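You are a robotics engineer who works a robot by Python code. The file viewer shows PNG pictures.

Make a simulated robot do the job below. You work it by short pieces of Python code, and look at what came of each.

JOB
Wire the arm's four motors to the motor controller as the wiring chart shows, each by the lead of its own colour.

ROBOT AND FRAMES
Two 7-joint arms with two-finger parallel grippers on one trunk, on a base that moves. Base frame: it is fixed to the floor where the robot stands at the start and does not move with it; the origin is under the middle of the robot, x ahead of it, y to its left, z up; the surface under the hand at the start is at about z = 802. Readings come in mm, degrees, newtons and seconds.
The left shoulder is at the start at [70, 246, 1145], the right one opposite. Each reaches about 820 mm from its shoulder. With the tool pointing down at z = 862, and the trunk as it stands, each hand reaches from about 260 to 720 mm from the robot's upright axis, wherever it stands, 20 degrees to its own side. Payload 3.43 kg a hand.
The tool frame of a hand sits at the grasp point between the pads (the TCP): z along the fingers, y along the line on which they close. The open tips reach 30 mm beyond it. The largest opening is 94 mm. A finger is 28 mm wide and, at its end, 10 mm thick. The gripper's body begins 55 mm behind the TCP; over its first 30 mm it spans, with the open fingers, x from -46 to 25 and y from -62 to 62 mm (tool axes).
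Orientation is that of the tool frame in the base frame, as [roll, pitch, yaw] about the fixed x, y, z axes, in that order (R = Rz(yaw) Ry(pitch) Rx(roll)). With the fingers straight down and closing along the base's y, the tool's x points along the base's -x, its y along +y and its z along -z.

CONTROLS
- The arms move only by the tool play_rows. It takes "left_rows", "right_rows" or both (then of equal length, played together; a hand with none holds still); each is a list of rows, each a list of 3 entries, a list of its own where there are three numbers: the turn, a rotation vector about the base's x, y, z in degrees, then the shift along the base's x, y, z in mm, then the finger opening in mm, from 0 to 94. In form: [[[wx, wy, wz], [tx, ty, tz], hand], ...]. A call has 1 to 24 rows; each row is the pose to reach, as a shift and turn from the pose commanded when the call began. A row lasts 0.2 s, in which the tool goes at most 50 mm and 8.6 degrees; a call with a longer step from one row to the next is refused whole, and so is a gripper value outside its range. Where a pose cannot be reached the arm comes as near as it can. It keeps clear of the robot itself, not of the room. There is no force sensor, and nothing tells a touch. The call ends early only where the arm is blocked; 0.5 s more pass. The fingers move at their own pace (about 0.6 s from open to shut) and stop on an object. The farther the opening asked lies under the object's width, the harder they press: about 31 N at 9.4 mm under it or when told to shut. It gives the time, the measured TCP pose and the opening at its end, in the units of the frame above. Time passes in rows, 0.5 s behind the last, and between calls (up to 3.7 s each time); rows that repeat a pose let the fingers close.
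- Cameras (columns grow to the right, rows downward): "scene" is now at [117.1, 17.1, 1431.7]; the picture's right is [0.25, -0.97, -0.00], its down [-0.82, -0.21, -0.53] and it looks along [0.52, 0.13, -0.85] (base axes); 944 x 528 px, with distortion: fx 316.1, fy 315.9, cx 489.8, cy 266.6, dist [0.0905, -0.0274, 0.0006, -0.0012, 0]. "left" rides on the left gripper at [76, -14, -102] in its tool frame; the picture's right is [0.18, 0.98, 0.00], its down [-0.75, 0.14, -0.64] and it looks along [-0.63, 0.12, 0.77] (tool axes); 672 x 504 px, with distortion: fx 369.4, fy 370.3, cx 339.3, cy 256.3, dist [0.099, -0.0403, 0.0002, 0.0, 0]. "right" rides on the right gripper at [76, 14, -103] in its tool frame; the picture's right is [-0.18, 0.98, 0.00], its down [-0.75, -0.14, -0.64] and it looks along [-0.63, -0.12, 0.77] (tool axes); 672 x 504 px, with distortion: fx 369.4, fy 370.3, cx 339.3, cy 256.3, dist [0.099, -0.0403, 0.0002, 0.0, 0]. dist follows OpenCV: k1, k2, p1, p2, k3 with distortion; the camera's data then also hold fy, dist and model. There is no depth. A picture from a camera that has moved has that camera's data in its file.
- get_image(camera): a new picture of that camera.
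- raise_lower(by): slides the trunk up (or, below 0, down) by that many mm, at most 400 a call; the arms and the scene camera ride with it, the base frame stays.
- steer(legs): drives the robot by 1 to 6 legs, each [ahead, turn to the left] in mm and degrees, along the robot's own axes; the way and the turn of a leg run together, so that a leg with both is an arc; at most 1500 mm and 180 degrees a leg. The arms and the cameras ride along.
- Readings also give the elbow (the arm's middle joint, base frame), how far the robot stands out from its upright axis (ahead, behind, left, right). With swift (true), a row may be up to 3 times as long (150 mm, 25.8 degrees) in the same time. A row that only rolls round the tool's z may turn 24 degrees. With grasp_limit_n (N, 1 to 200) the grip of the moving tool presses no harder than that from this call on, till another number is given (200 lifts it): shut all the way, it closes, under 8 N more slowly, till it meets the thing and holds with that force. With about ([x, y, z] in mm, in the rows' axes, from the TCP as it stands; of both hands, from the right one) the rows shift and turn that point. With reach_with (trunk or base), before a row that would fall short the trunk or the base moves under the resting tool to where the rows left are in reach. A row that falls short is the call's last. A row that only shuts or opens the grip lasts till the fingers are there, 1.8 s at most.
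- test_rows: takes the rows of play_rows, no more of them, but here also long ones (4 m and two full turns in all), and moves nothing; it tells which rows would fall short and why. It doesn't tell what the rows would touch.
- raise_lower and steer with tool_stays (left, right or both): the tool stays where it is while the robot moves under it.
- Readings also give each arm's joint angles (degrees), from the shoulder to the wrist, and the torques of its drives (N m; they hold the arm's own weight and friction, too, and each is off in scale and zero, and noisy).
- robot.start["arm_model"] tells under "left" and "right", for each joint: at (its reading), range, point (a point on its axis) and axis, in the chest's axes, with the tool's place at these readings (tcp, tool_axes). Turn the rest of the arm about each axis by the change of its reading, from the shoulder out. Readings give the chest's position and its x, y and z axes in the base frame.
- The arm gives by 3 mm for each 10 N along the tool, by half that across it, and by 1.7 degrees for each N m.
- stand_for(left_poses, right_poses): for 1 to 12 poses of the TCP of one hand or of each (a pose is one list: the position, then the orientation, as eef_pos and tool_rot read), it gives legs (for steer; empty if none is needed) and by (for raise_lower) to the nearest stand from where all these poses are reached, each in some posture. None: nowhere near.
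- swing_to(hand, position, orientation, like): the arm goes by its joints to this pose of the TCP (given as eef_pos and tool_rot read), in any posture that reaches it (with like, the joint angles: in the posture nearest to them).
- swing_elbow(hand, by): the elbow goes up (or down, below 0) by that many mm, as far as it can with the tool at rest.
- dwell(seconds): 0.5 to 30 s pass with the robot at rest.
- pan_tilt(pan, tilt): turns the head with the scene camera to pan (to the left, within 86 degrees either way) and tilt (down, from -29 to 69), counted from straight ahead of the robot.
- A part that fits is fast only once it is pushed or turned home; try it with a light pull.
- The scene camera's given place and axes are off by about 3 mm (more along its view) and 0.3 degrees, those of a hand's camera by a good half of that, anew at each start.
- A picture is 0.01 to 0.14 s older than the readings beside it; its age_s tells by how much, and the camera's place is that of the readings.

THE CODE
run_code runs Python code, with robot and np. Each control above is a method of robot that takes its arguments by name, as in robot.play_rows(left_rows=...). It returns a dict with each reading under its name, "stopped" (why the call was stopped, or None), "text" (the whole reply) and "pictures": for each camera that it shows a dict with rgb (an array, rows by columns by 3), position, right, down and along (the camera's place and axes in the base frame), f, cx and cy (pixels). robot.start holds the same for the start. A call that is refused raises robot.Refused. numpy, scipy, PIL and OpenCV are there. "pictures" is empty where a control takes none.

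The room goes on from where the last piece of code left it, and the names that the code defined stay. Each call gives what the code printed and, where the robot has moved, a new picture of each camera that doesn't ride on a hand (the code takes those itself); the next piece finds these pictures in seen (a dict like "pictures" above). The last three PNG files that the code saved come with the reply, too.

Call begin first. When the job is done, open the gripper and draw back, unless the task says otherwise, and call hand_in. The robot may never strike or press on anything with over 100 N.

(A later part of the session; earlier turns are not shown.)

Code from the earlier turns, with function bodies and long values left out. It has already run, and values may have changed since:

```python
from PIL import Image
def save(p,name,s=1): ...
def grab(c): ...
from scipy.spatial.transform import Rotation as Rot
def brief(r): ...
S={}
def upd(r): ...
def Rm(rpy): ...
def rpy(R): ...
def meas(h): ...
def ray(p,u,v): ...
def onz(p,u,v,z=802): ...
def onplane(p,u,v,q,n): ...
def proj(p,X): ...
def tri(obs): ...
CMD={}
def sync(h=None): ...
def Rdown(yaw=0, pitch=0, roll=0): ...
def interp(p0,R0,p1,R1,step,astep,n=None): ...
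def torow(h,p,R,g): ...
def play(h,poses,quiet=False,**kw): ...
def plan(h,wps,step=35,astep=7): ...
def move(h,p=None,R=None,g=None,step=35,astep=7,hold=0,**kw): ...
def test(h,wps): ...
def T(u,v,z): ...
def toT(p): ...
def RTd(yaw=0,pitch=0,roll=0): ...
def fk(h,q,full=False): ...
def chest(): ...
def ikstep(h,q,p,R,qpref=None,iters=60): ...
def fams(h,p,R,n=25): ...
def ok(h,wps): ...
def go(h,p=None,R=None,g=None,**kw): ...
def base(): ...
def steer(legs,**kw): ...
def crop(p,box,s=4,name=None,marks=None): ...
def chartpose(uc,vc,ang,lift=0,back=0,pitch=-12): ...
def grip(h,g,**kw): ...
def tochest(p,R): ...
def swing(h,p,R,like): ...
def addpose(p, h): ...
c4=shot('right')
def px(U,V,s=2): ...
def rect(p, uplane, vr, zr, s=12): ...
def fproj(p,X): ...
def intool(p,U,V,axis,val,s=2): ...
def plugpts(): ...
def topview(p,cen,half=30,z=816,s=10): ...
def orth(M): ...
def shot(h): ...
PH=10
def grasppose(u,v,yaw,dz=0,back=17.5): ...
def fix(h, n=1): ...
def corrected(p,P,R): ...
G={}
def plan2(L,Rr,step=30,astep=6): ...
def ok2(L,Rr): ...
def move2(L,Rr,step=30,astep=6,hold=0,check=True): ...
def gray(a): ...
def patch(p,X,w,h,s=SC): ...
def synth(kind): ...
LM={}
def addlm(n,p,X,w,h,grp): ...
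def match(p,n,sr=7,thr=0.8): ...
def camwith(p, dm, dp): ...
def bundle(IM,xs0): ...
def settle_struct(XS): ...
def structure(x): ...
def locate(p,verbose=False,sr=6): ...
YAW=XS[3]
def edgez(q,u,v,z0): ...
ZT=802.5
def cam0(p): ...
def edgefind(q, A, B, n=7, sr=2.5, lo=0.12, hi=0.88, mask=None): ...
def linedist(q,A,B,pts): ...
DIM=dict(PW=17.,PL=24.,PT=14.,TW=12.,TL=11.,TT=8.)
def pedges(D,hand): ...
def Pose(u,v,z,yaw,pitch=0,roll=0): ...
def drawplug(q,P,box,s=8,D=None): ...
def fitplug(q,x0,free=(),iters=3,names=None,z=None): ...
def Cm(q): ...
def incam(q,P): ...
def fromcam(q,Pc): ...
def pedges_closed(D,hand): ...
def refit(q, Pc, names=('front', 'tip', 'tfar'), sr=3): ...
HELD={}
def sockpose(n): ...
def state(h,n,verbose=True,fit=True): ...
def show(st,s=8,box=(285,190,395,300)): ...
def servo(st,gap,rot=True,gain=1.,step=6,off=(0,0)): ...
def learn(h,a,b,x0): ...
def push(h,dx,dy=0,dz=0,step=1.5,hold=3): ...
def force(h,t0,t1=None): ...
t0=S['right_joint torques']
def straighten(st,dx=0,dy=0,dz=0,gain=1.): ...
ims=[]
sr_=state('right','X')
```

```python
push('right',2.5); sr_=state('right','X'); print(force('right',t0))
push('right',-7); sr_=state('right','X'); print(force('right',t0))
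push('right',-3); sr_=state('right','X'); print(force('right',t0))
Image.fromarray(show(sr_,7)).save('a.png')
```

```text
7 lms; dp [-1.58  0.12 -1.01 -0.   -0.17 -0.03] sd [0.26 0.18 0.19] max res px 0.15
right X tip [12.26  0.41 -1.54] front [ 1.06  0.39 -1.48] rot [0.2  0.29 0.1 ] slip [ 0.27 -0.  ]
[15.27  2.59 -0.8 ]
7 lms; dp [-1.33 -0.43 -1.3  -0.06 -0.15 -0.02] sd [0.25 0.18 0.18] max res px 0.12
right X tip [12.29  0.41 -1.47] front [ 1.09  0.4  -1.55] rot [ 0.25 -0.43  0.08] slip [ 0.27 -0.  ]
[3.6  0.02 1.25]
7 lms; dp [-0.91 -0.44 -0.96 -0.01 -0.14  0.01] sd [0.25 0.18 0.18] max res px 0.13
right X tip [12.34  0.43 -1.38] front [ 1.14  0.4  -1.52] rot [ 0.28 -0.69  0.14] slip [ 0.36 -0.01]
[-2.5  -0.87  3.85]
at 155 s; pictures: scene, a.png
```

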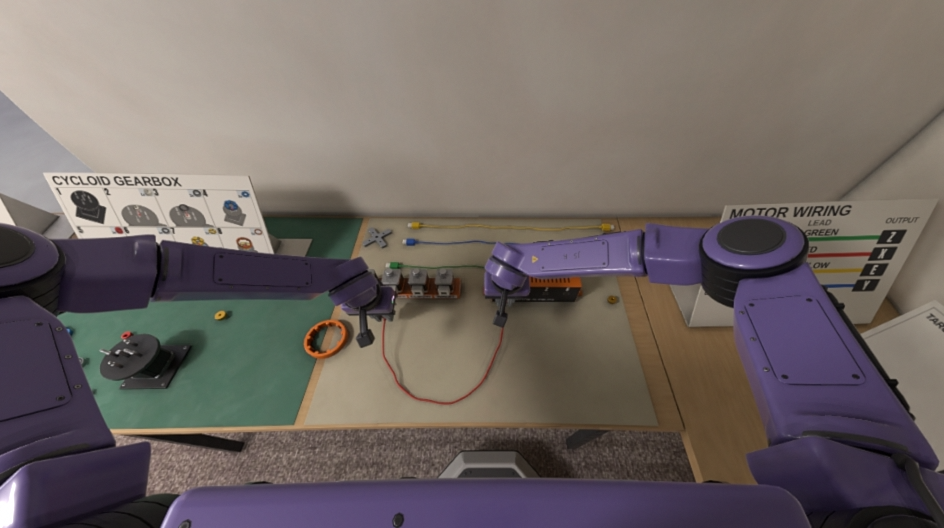

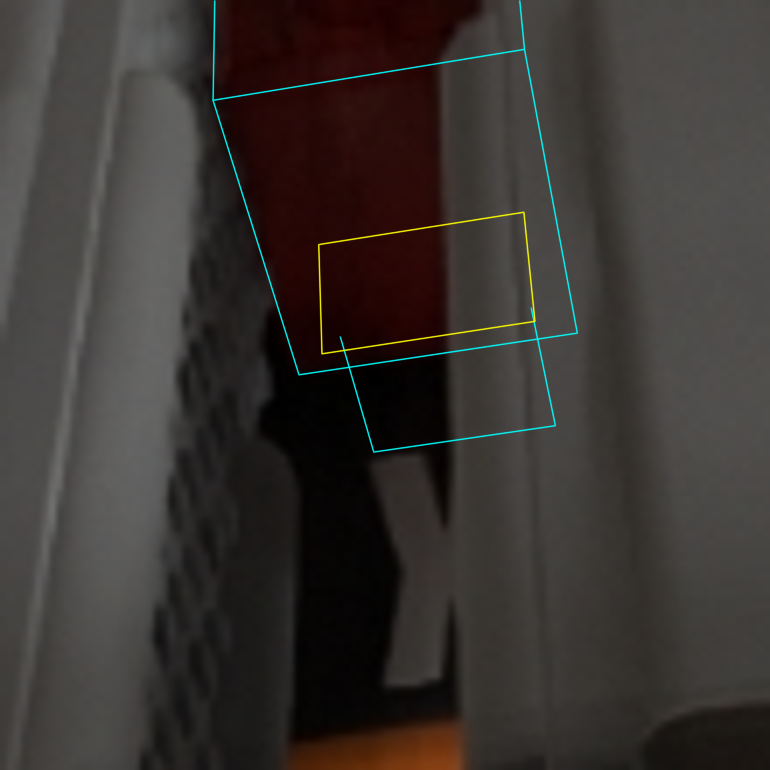

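```python
push('right',1.8,0,-0.5); print(force('right',t0))
def release(h):
    grip(h,27,quiet=True); play(h,[tuple(CMD[h])],quiet=True); a=shot(h)
    move(h,CMD[h][0]+T(-6,0,24),step=8,quiet=True); move(h,CMD[h][0]+T(-15,0,10),g=60,step=15,hold=2,quiet=True); return a,shot(h)
ra_,rb_=release('right')
qa=locate(ra_,True); qb=locate(rb_,True)
def box(q,X,w=55): c=fproj(q,X)[0]; return (int(c[0]-w),int(c[1]-w),int(c[0]+w),int(c[1]+w))
Px=sockpose('X')
sl=state('left','SHOULDER'); servo(sl,10); sl=state('left','SHOULDER'); servo(sl,3,off=(0,-.8)); sl=state('left','SHOULDER')
Image.fromarray(np.hstack([drawplug(qa,Px,box(qa,Px[0]+T(-12,0,0)),6),drawplug(qb,Px,box(qb,Px[0]+T(-12,0,0)),6)])).save('a.png')
Image.fromarray(show(sl)).save('b.png')
```

```text
[-2.39 -0.38  2.75]
7 lms; dp [-0.83  0.24 -1.13 -0.   -0.09  0.06] sd [0.21 0.19 0.19] max res px 0.06
9 lms; dp [-0.34 -0.41 -0.14  0.03 -0.16 -0.02] sd [0.2  0.14 0.17] max res px 0.14
8 lms; dp [ 0.19 -0.39 -0.74  0.03  0.03 -0.06] sd [0.26 0.23 0.26] max res px 0.07
left SHOULDER tip [-33.55   0.69   1.25] front [-44.75   0.63   1.26] rot [0.06 0.05 0.33] slip [-0.59  0.25]
8 lms; dp [ 0.42 -0.61 -0.56 -0.02  0.01 -0.12] sd [0.2  0.18 0.2 ] max res px 0.17
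left SHOULDER tip [-10.21  -0.22  -0.03] front [-21.41  -0.2   -0.1 ] rot [ 0.03 -0.36 -0.14] slip [0.02 0.35]
8 lms; dp [ 0.79 -0.25 -0.01  0.06  0.01 -0.07] sd [0.19 0.17 0.18] max res px 0.17
left SHOULDER tip [-3.78  0.11 -0.58] front [-14.98   0.14  -0.56] rot [ 0.02  0.09 -0.16] slip [-0.34  0.29]
at 162 s; pictures: scene, a.png, b.png
```

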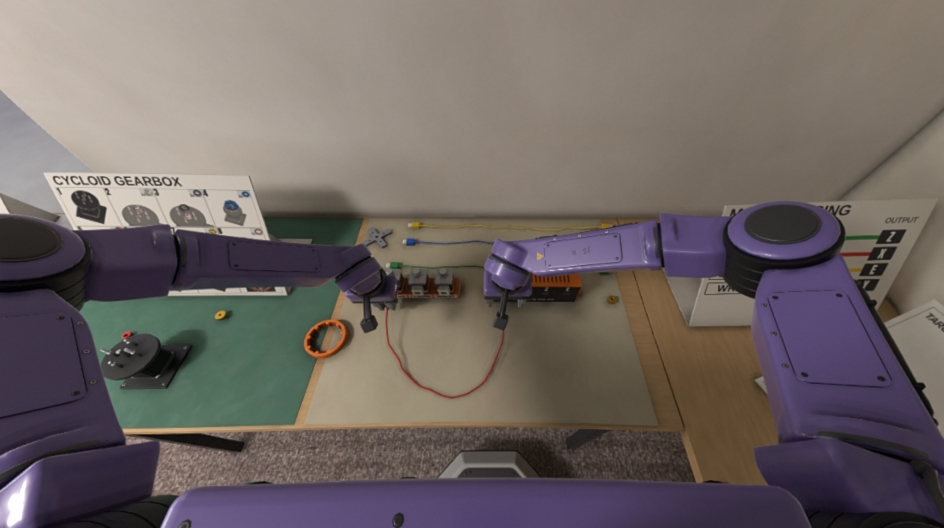

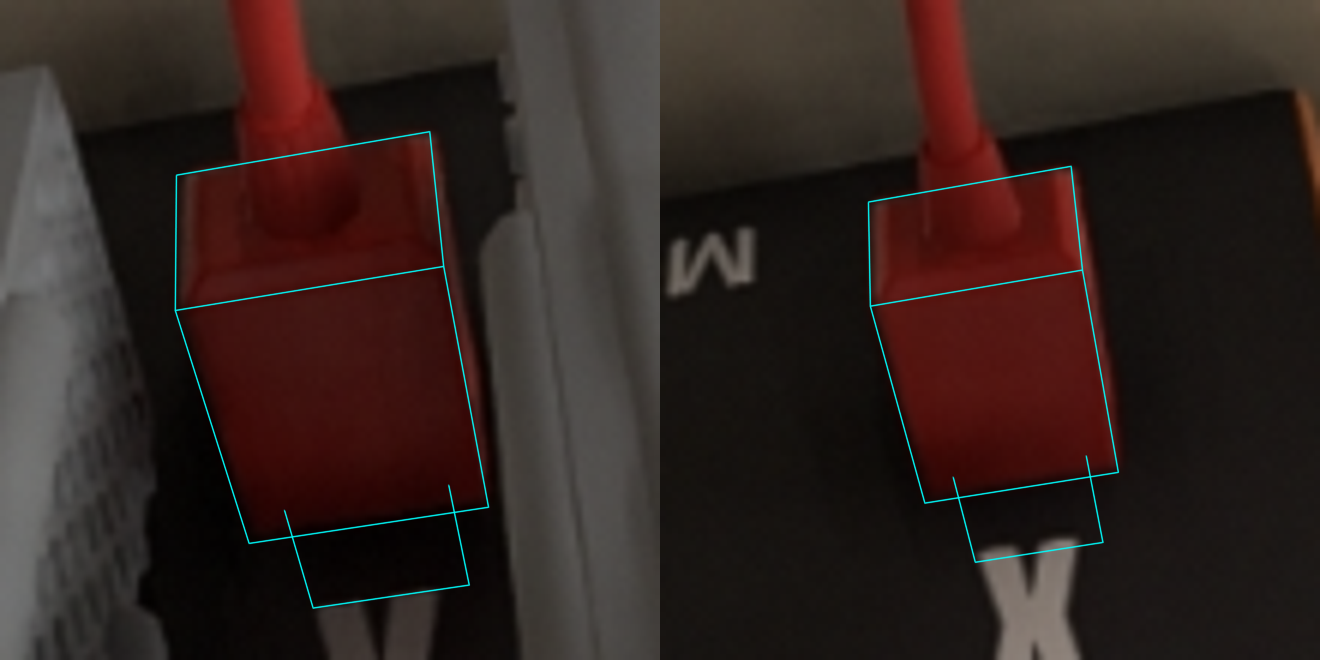

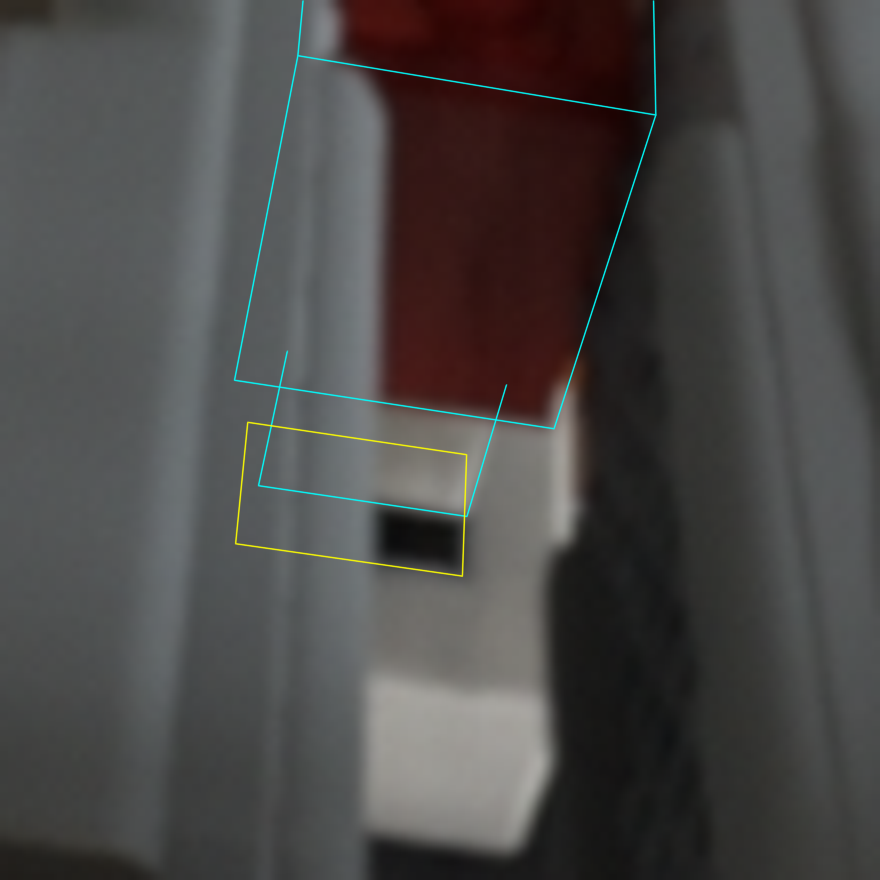

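```python
t0=S['left_joint torques']; ims=[]
for dx in (7,5):
    push('left',dx); sl=state('left','SHOULDER'); print(force('left',t0)); ims.append(show(sl,7))
    if sl['tip'][0]<1: break
Image.fromarray(np.hstack(ims)).save('a.png')
```

```text
8 lms; dp [-0.19 -1.02 -0.02 -0.11 -0.03 -0.09] sd [0.18 0.16 0.17] max res px 0.17
left SHOULDER tip [ 1.16 -0.46 -0.6 ] front [-10.04  -0.45  -0.54] rot [ 0.09  0.28 -0.05] slip [-0.78  0.33]
[ 2.84 -0.5  -0.14]
7 lms; dp [-0.04 -0.53  0.81 -0.05 -0.06 -0.06] sd [0.18 0.16 0.17] max res px 0.18
left SHOULDER tip [ 4.73 -0.08 -0.58] front [-6.47 -0.06 -0.51] rot [ 0.09  0.37 -0.11] slip [-0.48  0.33]
[ 5.92 -0.94 -1.7 ]
at 165 s; pictures: scene, a.png
```

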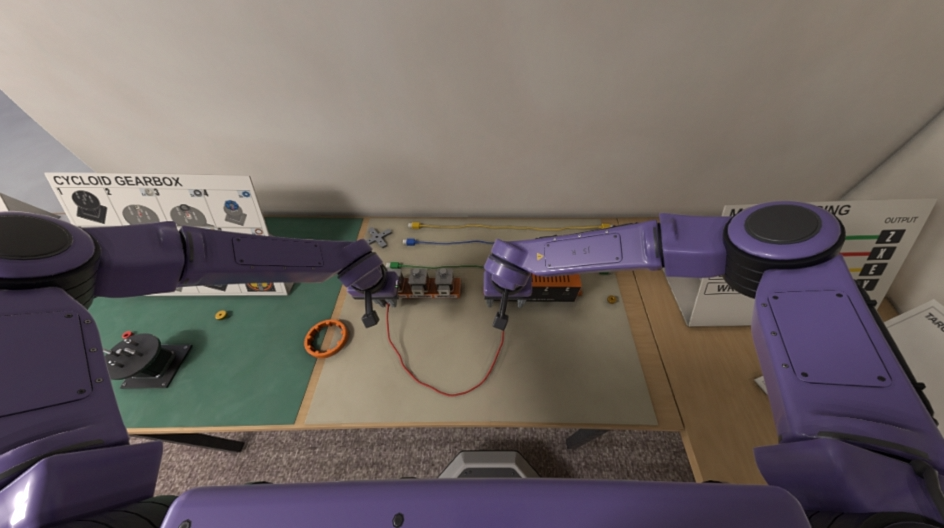

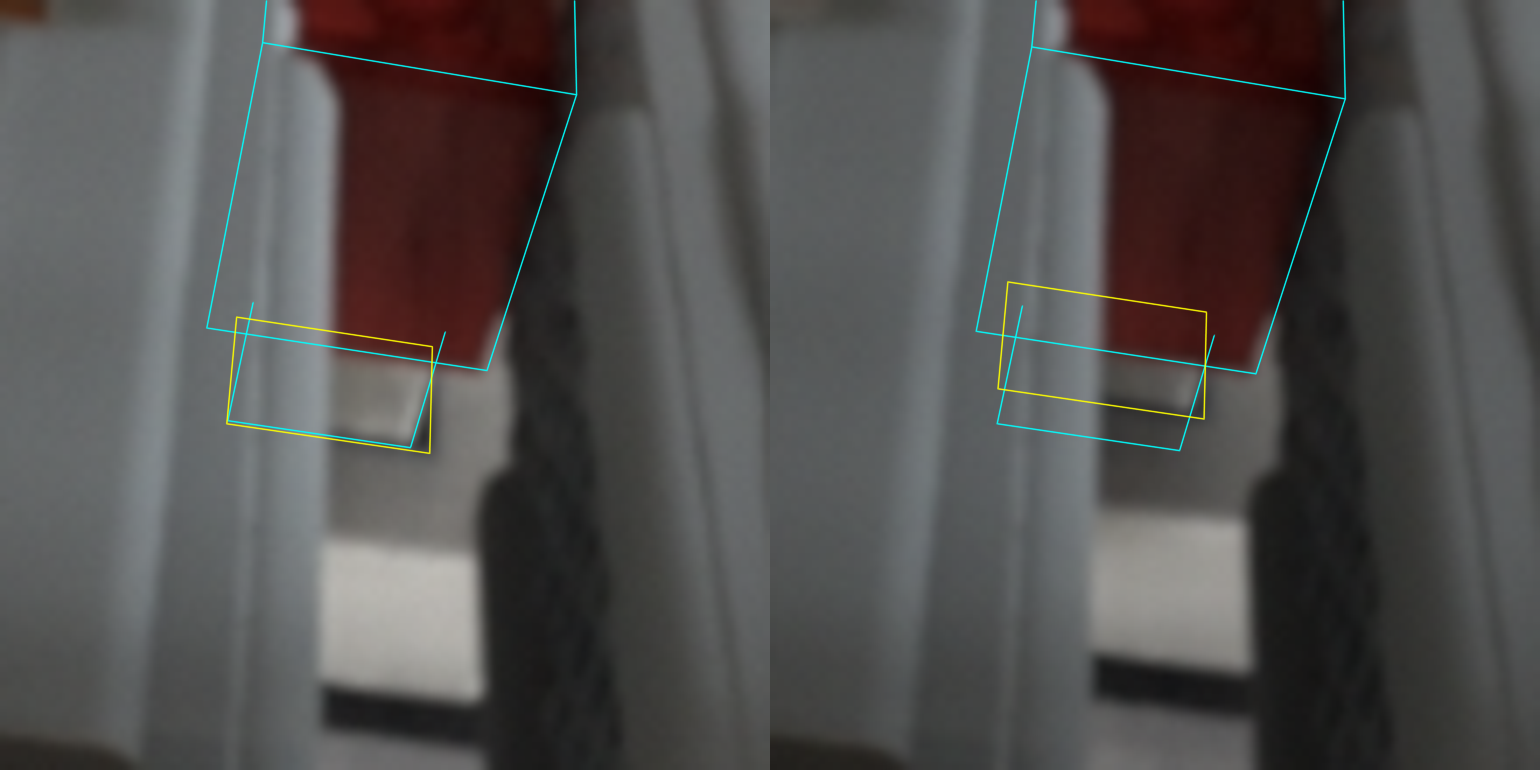

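```python
def line(st,F): print('  front',st['o'],'rot',st['rv'],'slip',st['slip'],'F',F)
def home(h,n,t0,fmax=26):
    last=None
    for i in range(9):
        push(h,3); st=state(h,n,False,fit=False); F=force(h,t0); line(st,F)
        if st['o'][0]>-1.3 and last is not None and last>-1.3 and abs(st['o'][0]-last)<.35: break
        if F[0]>fmax: print('force limit'); break
        last=st['o'][0]
    return st,F
def pulltest(h,n,t0,F):
    push(h,-(F[0]*0.55+2.5),step=2.5); st=state(h,n,False,fit=False); F=force(h,t0); line(st,F)
    if F[0]>-2: push(h,-2); st=state(h,n,False,fit=False); F=force(h,t0); line(st,F)
    push(h,2,hold=1); return st
sl,F=home('left','SHOULDER',t0)
Image.fromarray(show(sl)).save('a.png')
```

```text
front [-4.56 -0.49 -0.47] rot [0.18 0.66 0.16] slip [0. 0.] F [9.22 0.43 0.5 ]
  front [-1.53 -0.49 -0.48] rot [0.23 0.44 0.19] slip [0. 0.] F [11.   -1.82 -5.55]
  front [ 0.16 -0.48 -0.44] rot [0.19 0.72 0.15] slip [0. 0.] F [11.44 -0.4  -1.38]
  front [ 0.21 -0.51 -0.43] rot [0.24 0.96 0.2 ] slip [0. 0.] F [18.39 -0.67 -3.97]
at 169 s; pictures: scene, a.png
```

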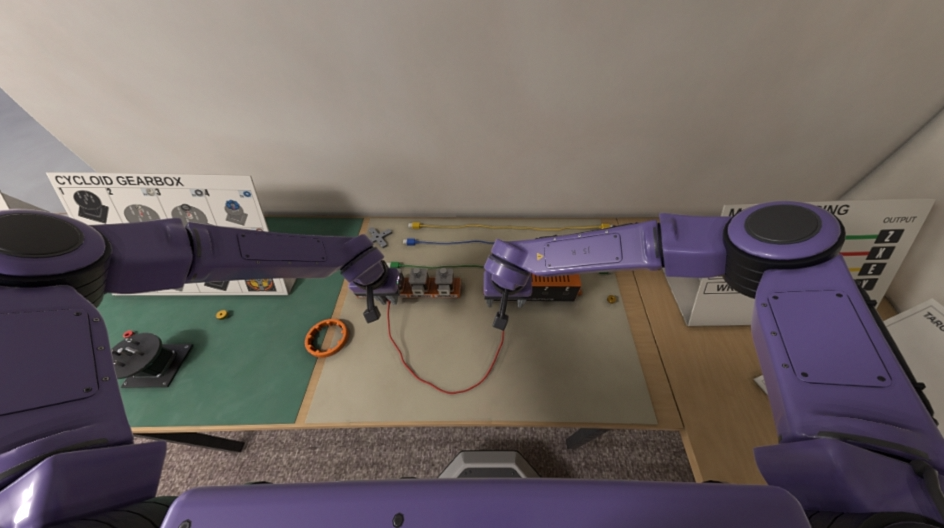

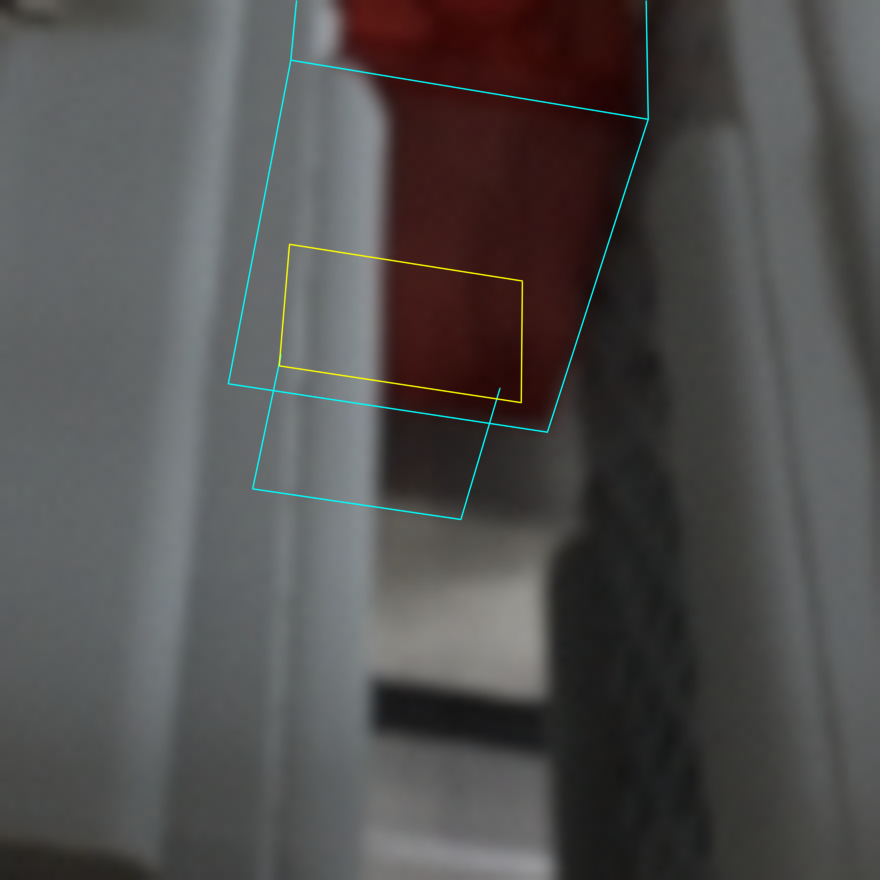

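```python
sl=pulltest('left','SHOULDER',t0,F)
la_,lb_=release('left')
def seatview(shots,n,s=6):
    Px=sockpose(n); out=[]
    for a in shots:
        q=locate(a); out.append(drawplug(q,Px,box(q,Px[0]+T(-12,0,0)),s))
    return np.hstack(out)
Image.fromarray(seatview([la_,lb_],'SHOULDER')).save('a.png')
```

```text
front [ 0.16 -0.47 -0.59] rot [ 0.27 -0.42  0.14] slip [0. 0.] F [-4.92 -1.69 -0.96]
at 175 s; pictures: scene, a.png
```

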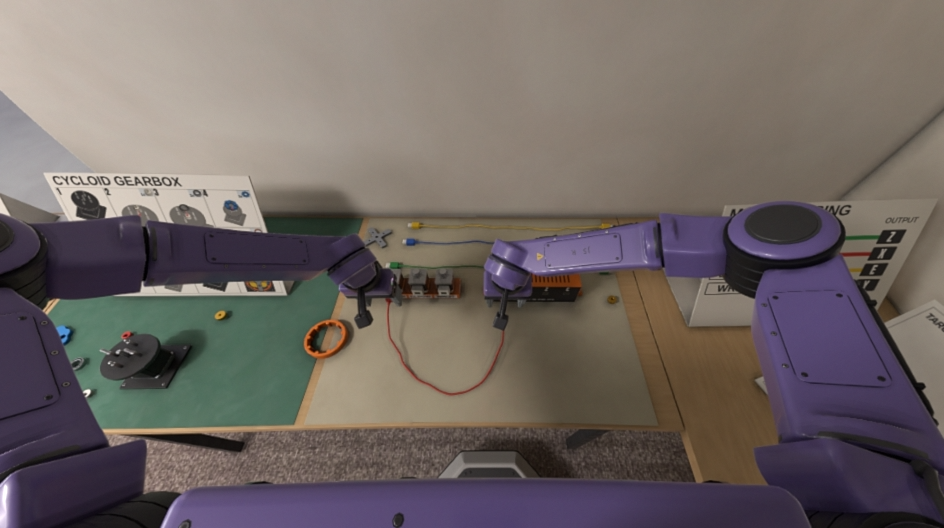

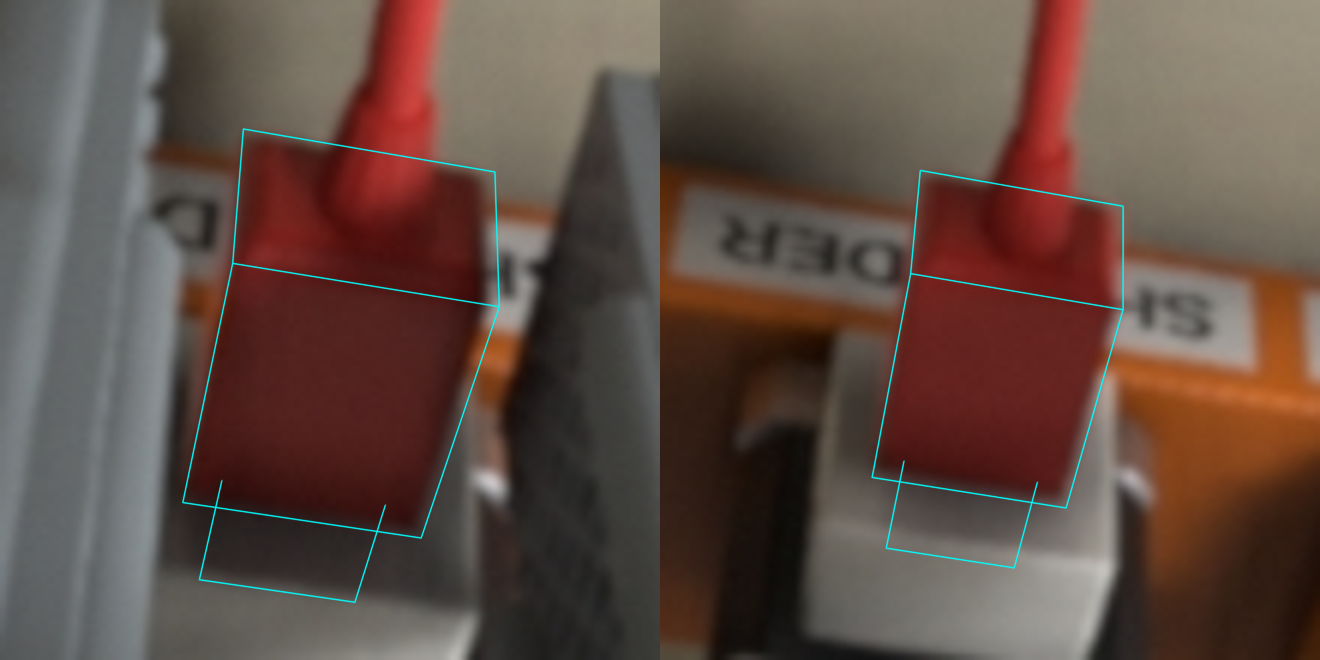

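```python
print('rail',intool(c4,1205,568,0,25),intool(c4,125,703,0,25))
move2([(T(580,245,980),None),(T(620,240,1020),RTd(45,PH))],[(T(580,-60,980),None),(T(620,-280,1020),RTd(-45,PH))])
steer([[185,0]])
print(toT(meas('left')[0]),toT(meas('right')[0]))
upd(robot.pan_tilt(pan=0,tilt=60))
move2([(T(830,222,980),RTd(90,PH),50),(T(840,222,900),None)],[(T(830,-340,980),RTd(-90,PH),50),(T(838,-340,900),None)],hold=3)
lb1=shot('left'); rb1=shot('right'); save(lb1,'a.png',1.5); save(rb1,'b.png',1.5); print(toT(S['left_elbow']),toT(S['right_elbow']))
```

```text
rail [ 25.    48.9  -54.17] [ 25.   -52.91 -53.92]
left [ 622.51  240.74 1019.3 ] 59.7 [122.7, 43.1, 42.8, 107.4, 75.5, 75.0, -100.7]
right [ 619.01 -277.98 1018.9 ] 59.8 [109.2, 56.2, 59.8, 107.7, 60.0, 88.8, -110.6]
base (array([295.59,  -4.63]), -0.3000000000000007) None
[ 804.3   237.79 1017.8 ] [ 801.66 -280.06 1016.8 ]
left [840.09 224.11 902.  ] 49.9 [100.4, 29.4, 46.7, 83.7, 77.9, 72.5, -60.2]
right [ 836.15 -340.72  901.1 ] 49.7 [91.8, 48.6, 60.3, 84.4, 62.7, 80.4, -75.1]
[ 628.75  366.43 1280.9 ] [ 570.13 -446.8  1244.  ]
at 184 s; pictures: scene, a.png, b.png
```

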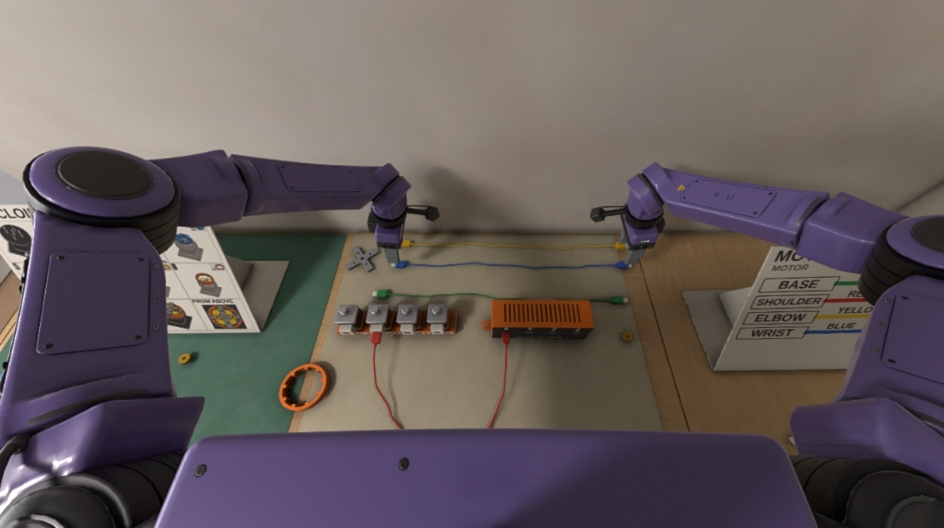

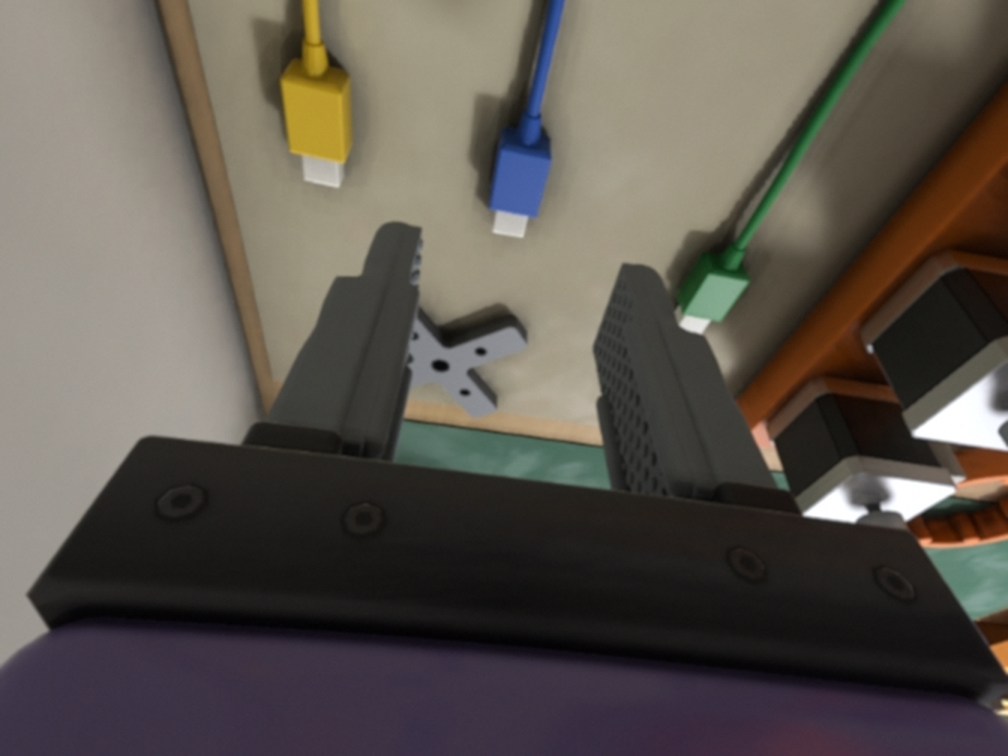

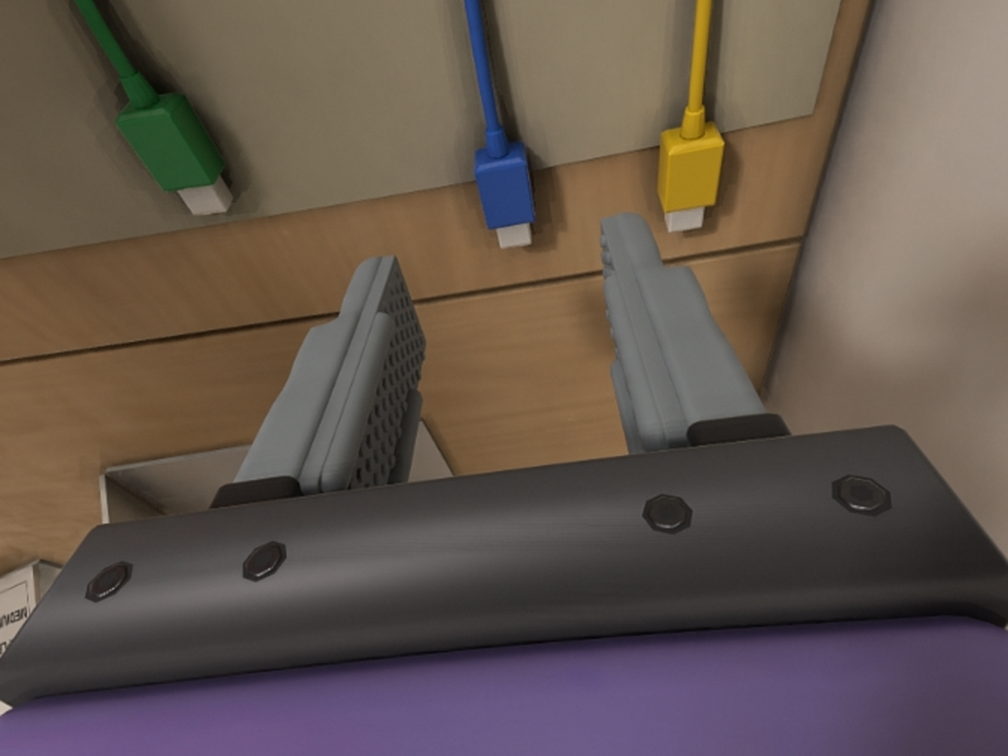

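```python
DIM.update(PW=16.6)
NM=('front','far','near','tip','tfar','tnear')
def findplug(p,front,rear,s):
    q=cam0(p); a=toT(onz(q,*px(*front,s),ZT+13.4)); b=toT(onz(q,*px(*rear,s),ZT+13.4))
    yaw=np.degrees(np.arctan2(a[1]-b[1],a[0]-b[0]))
    y,P,D2,e=fitplug(q,(a[0],a[1],yaw),names=NM); print('first',a[:2],round(yaw,1),'fit',y,'rms %.2f'%e); return y
PL_={}
PL_['blueL']=findplug(lb1,(514,212),(526,152),1.5); PL_['blueR']=findplug(rb1,(511,226),(502,172),1.5)
PL_['yelL']=findplug(lb1,(318,157),(315,88),1.5); PL_['yelR']=findplug(rb1,(690,208),(693,152),1.5)
PL_['greenL']=findplug(lb1,(703,317),(729,277),1.5); PL_['greenR']=findplug(rb1,(188,188),(144,118),1.5)
print('wall',toT(onz(cam0(lb1),*px(204,200,1.5),ZT)),toT(onz(cam0(lb1),*px(160,0,1.5),ZT)),toT(onz(cam0(rb1),*px(805,235,1.5),ZT)),toT(onz(cam0(rb1),*px(873,0,1.5),ZT)))
YOFF={'left':1.2,'right':-0.65}
def gp(h,y,dz=0):
    p,R=grasppose(*y,dz=dz); return p-R[:,1]*YOFF[h],R
def approach(h,y,p):
    go(h,*corrected(p,*gp(h,y,dz=12)),g=34,step=15,hold=3,quiet=True); a=shot(h)
    y2,P,D2,e=fitplug(cam0(a),y,names=NM); print(h,y2,'rms %.2f'%e,'tcp',toT(a['tcp']))
    return y2,a,drawplug(cam0(a),P,(270,110,410,290),5)
yl,al,il=approach('left',PL_['blueL'],lb1); yr,ar,ir=approach('right',PL_['blueR'],rb1)
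Image.fromarray(np.hstack([il,ir])).save('a.png')
```

```text
first [838.15 239.05] 90.7 fit [838.43 239.44  89.55] rms 0.26
first [ 834.4  -364.37] -92.0 fit [ 834.66 -363.96  -91.28] rms 0.70
first [904.1  232.88] 87.0 fit [904.3  232.9   90.08] rms 0.57
first [ 896.62 -370.47] -88.4 fit [ 896.28 -370.43  -92.22] rms 0.73
first [752.38 271.96] 89.3 fit [752.72 272.34  88.06] rms 0.41
first [ 734.03 -330.85] -93.7 fit [ 733.96 -330.72  -91.18] rms 0.51
wall [950.84 267.55 802.5 ] [947.4  203.27 802.5 ] [ 944.87 -401.88  802.5 ] [ 945.69 -323.96  802.5 ]
left [838.16 239.01  89.38] rms 0.40 tcp [838.84 215.58 847.21]
right [ 833.71 -364.61  -92.38] rms 0.53 tcp [ 836.45 -341.19  848.29]
at 187 s; pictures: scene, a.png
```

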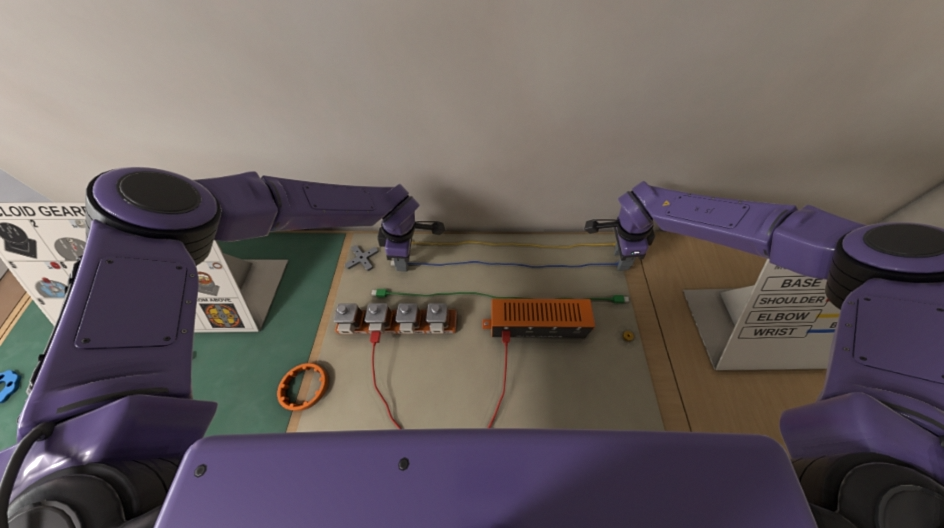

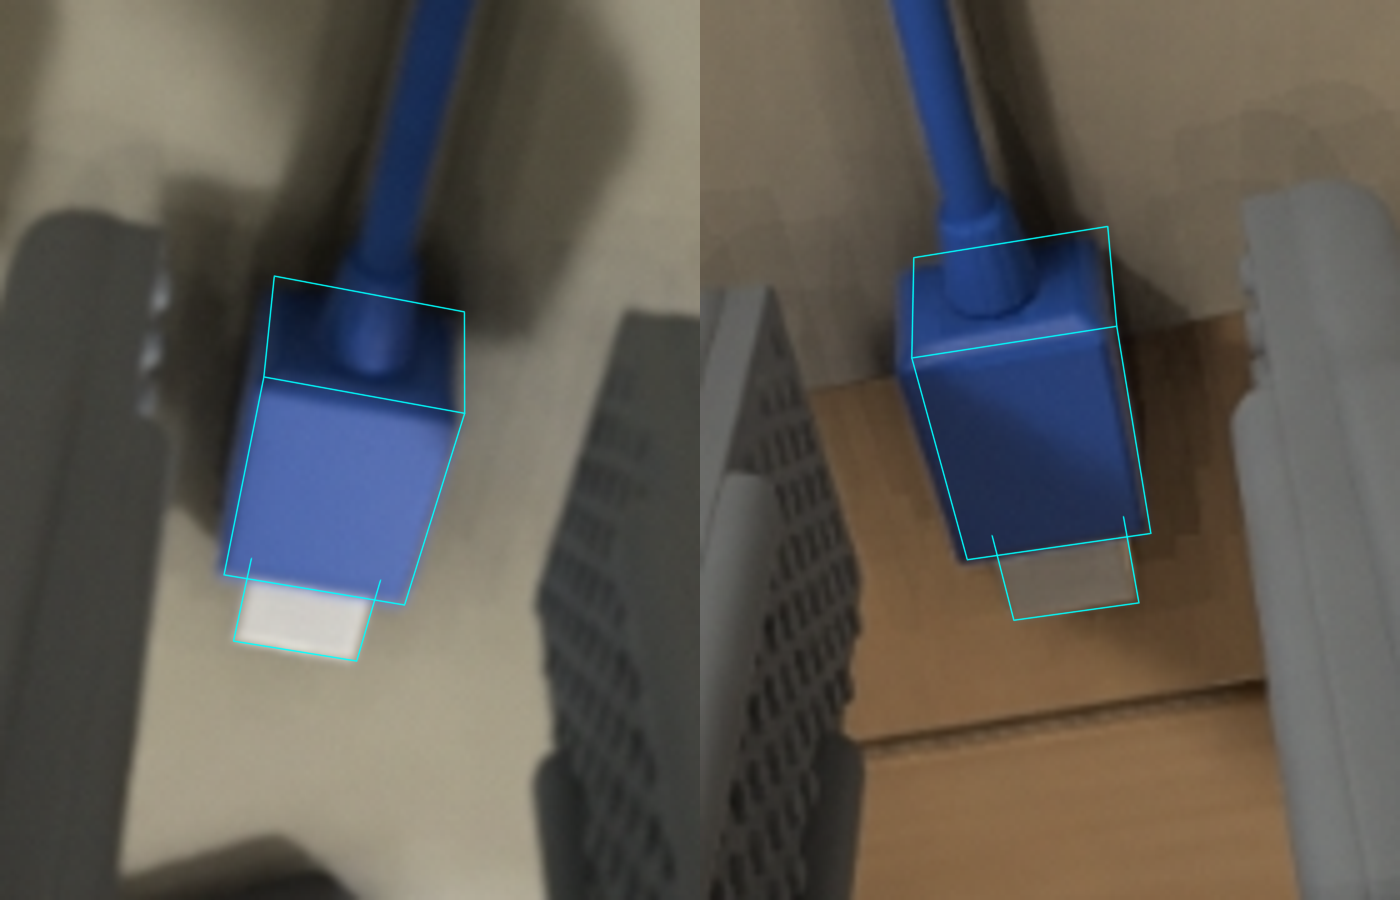

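```python
def take(h,y,p):
    move(h,*corrected(p,*gp(h,y)),g=30,step=6,hold=3,quiet=True)
    a=shot(h); grip(h,21,quiet=True); grip(h,0,quiet=True); play(h,[tuple(CMD[h])]*2,quiet=True)
    b=shot(h); G[h]=(a,b); print(h,'tcp',toT(a['tcp']),toT(b['tcp']),'grip',S[h+'_grip_width'])
    learn(h,a,b,y); q=cam0(b)
    return drawplug(q,fromcam(q,HELD[h]),(285,160,395,280),6)
il=take('left',(yl[0],yl[1],89.6),al); ir=take('right',(833.5,yr[1],-90.5),ar)
Image.fromarray(np.hstack([il,ir])).save('a.png')
```

```text
left tcp [839.14 217.52 834.74] [839.44 217.37 834.69] grip 16.2
left on table [838.28 239.33  89.23  11.33] rms 0.33 cam z 920.8
  shift at closing [0.64 0.27] rms 0.15
  axis in tool [-0.98 -0.    0.18] origin in tool [-17.71   1.36  29.05]
right tcp [ 834.81 -341.98  835.58] [ 834.94 -340.61  835.64] grip 15.9
right on table [ 833.91 -363.91  -89.25   11.7 ] rms 0.54 cam z 922.3
  shift at closing [ 0.69 -0.08] rms 0.33
  axis in tool [-0.98  0.    0.18] origin in tool [-18.59  -0.74  29.88]
at 193 s; pictures: scene, a.png
```

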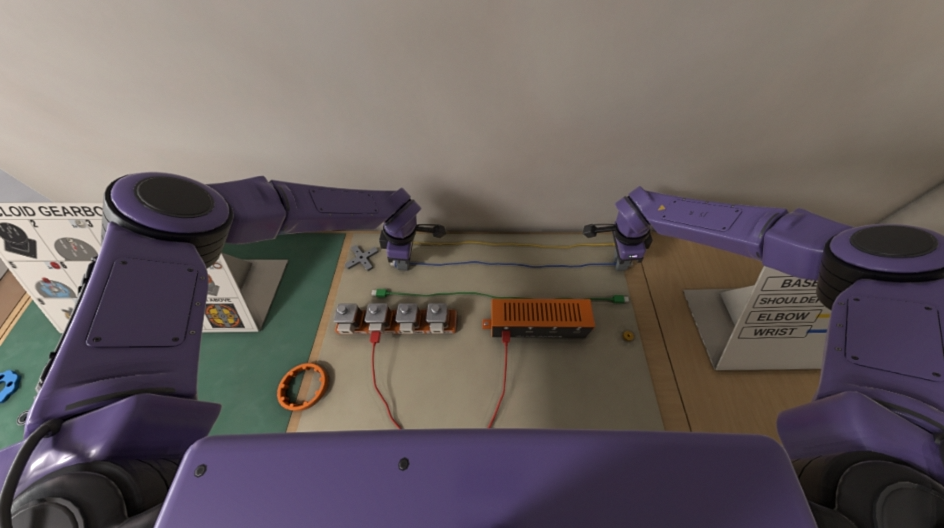

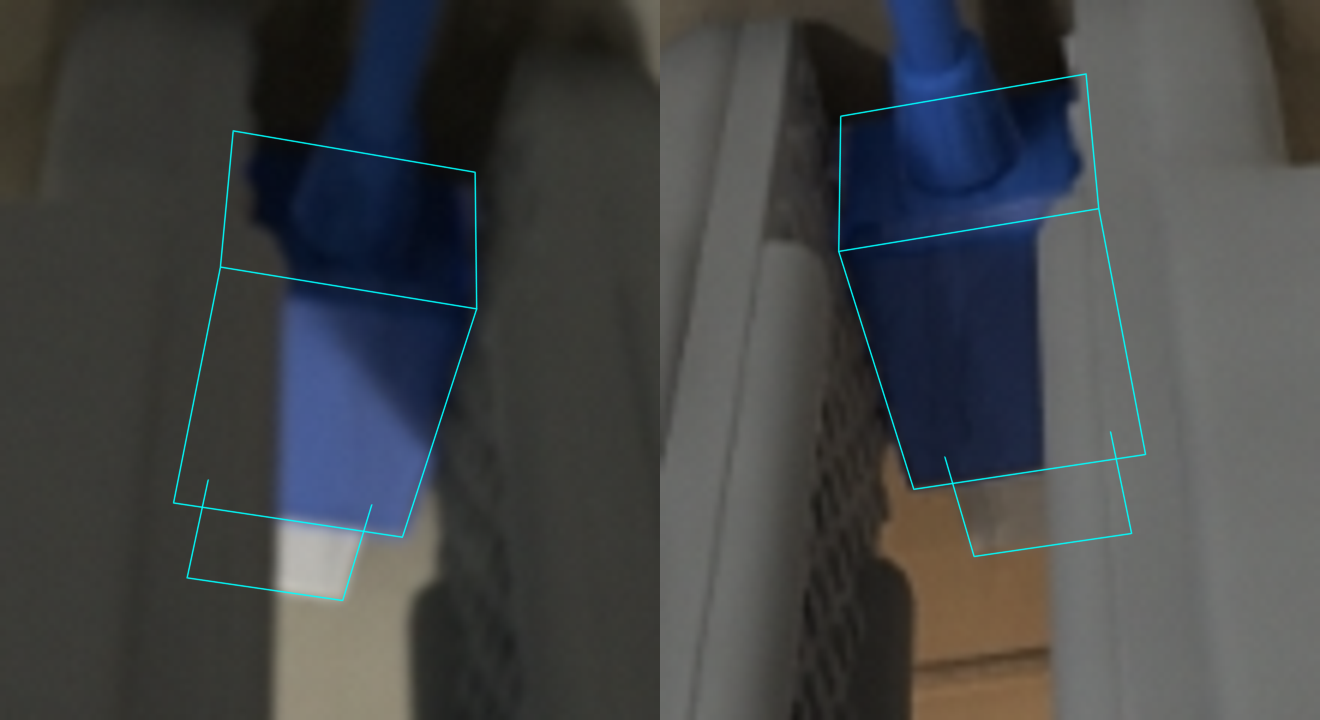

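```python
move2([(T(835,205,900),None),(T(790,195,1060),RTd(80,PH))],[(T(830,-330,900),None),(T(790,-320,1060),RTd(-80,PH))],step=20)
steer([[-185,0]])
move2([(T(530,190,1060),RTd(55,PH))],[(T(530,-270,1060),RTd(-55,PH))],step=22)
```

```text
left [ 791.27  195.   1060.6 ] 16.2 [125.0, 36.4, 48.6, 105.1, 80.8, 87.7, -69.1]
right [ 788.69 -320.91 1060.9 ] 15.9 [117.7, 59.9, 57.8, 107.1, 60.7, 101.5, -87.9]
base (array([111.24,   0.1 ]), -0.10000000000000142) None
left [ 532.34  189.57 1056.9 ] 16.2 [131.6, 44.0, 46.2, 125.0, 75.6, 83.4, -79.8]
right [ 530.65 -271.42 1057.  ] 15.9 [122.4, 66.0, 55.2, 127.5, 57.2, 99.7, -97.5]
at 200 s; pictures: scene
```

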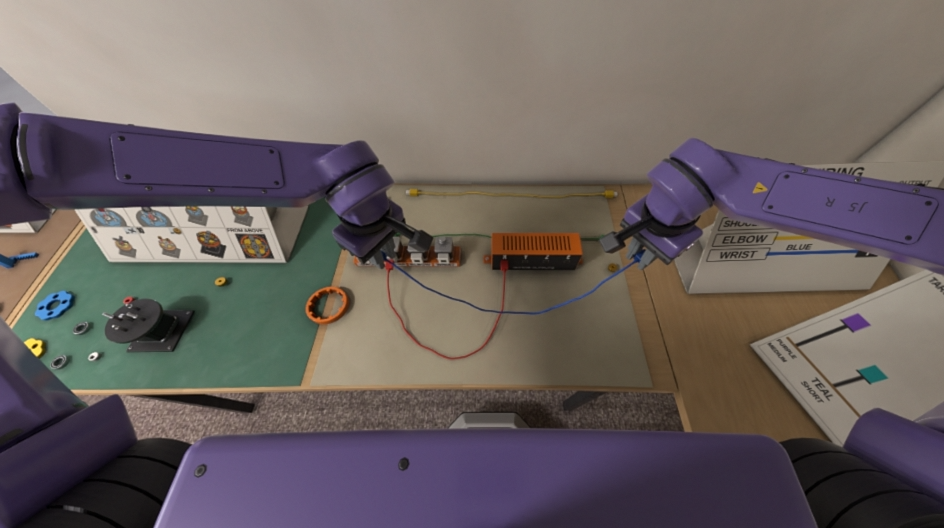

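```python
def prepose(n,z=876,back=65): X=LM[n]['X']; return (T(X[0]-back,X[1],z),RTd(YAW,PH))
def present(nl,nr):
    move2([prepose(nl,1030,125),prepose(nl,940,105),prepose(nl)],[prepose(nr,1030,125),prepose(nr,940,105),prepose(nr)],step=18,hold=3)
present('WRIST','Y')
ZOFF={'left':-0.4,'right':-0.9}
def lineup(h,n):
    st=state(h,n); servo(st,10,off=(0,ZOFF[h])); st=state(h,n); servo(st,3.5,off=(0,ZOFF[h])); st=state(h,n)
    for i in range(2):
        if abs(st['tip'][1])<.6 and abs(st['tip'][2]-ZOFF[h])<.6: break
        servo(st,3,rot=False,gain=.7,off=(0,ZOFF[h])); st=state(h,n)
    return st
sl=state('left','WRIST'); sr_=lineup('right','Y')
Image.fromarray(np.hstack([show(sl,7),show(sr_,7)])).save('a.png'); save(sr_['p'],'b.png',1.3)
```

```text
left [573.66 114.09 872.5 ] 16.2 [103.9, 25.1, 43.9, 106.8, 64.3, 54.3, -109.8]
right [574.17 -95.43 873.6 ] 15.9 [93.4, 28.5, 56.7, 104.9, 54.5, 67.2, -114.8]
2 lms; dp [ 0.06 -1.05  0.33  0.03 -0.02 -0.03] sd [0.69 0.32 0.67] max res px 0.02
left WRIST tip [-29.22  -0.01  -0.44] front [-40.42  -0.02  -0.37] rot [-0.03  0.34  0.05] slip [-0.06  0.42]
few landmarks ['E']
Traceback (most recent call last):
  File "code59", line 13, in <module>
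    sl=state('left','WRIST'); sr_=lineup('right','Y')
                                  ~~~~~~^^^^^^^^^^^^^
  File "code59", line 8, in lineup
    st=state(h,n); servo(st,10,off=(0,ZOFF[h])); st=state(h,n); servo(st,3.5,off=(0,ZOFF[h])); st=state(h,n)
  File "code45", line 35, in state
    if fit: d,Pc,e=refit(q,Pc,sr=2.5)
                   ~~~~~^^^^^^^^^^^^^
  File "code45", line 12, in refit
    P=fromcam(q,Pc); E={k:e for k,e in pedges_closed(DIM,q['hand']).items() if k in names}; y=np.zeros(2)
                                                         ~^^^^^^^^
KeyError: 'hand'
at 207 s; pictures: scene
```

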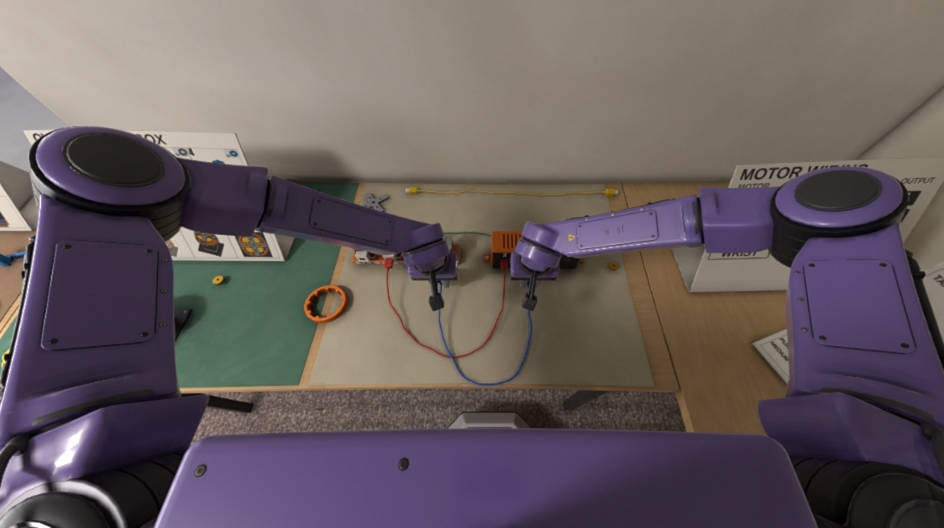

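```python
a=shot('left'); b=shot('right'); save(a,'a.png',1.6); save(b,'b.png',1.6)
for p in (a,b):
    q=cam0(p); print({n:(round(m[1],2),m[2][1:]) for n in LM for m in [match(q,n,6,0.6)] if m})
```

```text
{'SHOULDER': (0.6, array([-3.74, -3.12])), 'mBA': (0.97, array([ 1.34, -0.69])), 'mUL': (0.93, array([ 1.23, -0.61])), 'mER': (0.84, array([ 1.06, -0.54])), 'mEL': (0.89, array([ 1.01, -0.53]))}
{'E': (0.91, array([0.62, 1.42]))}
at 207 s; pictures: a.png, b.png
```

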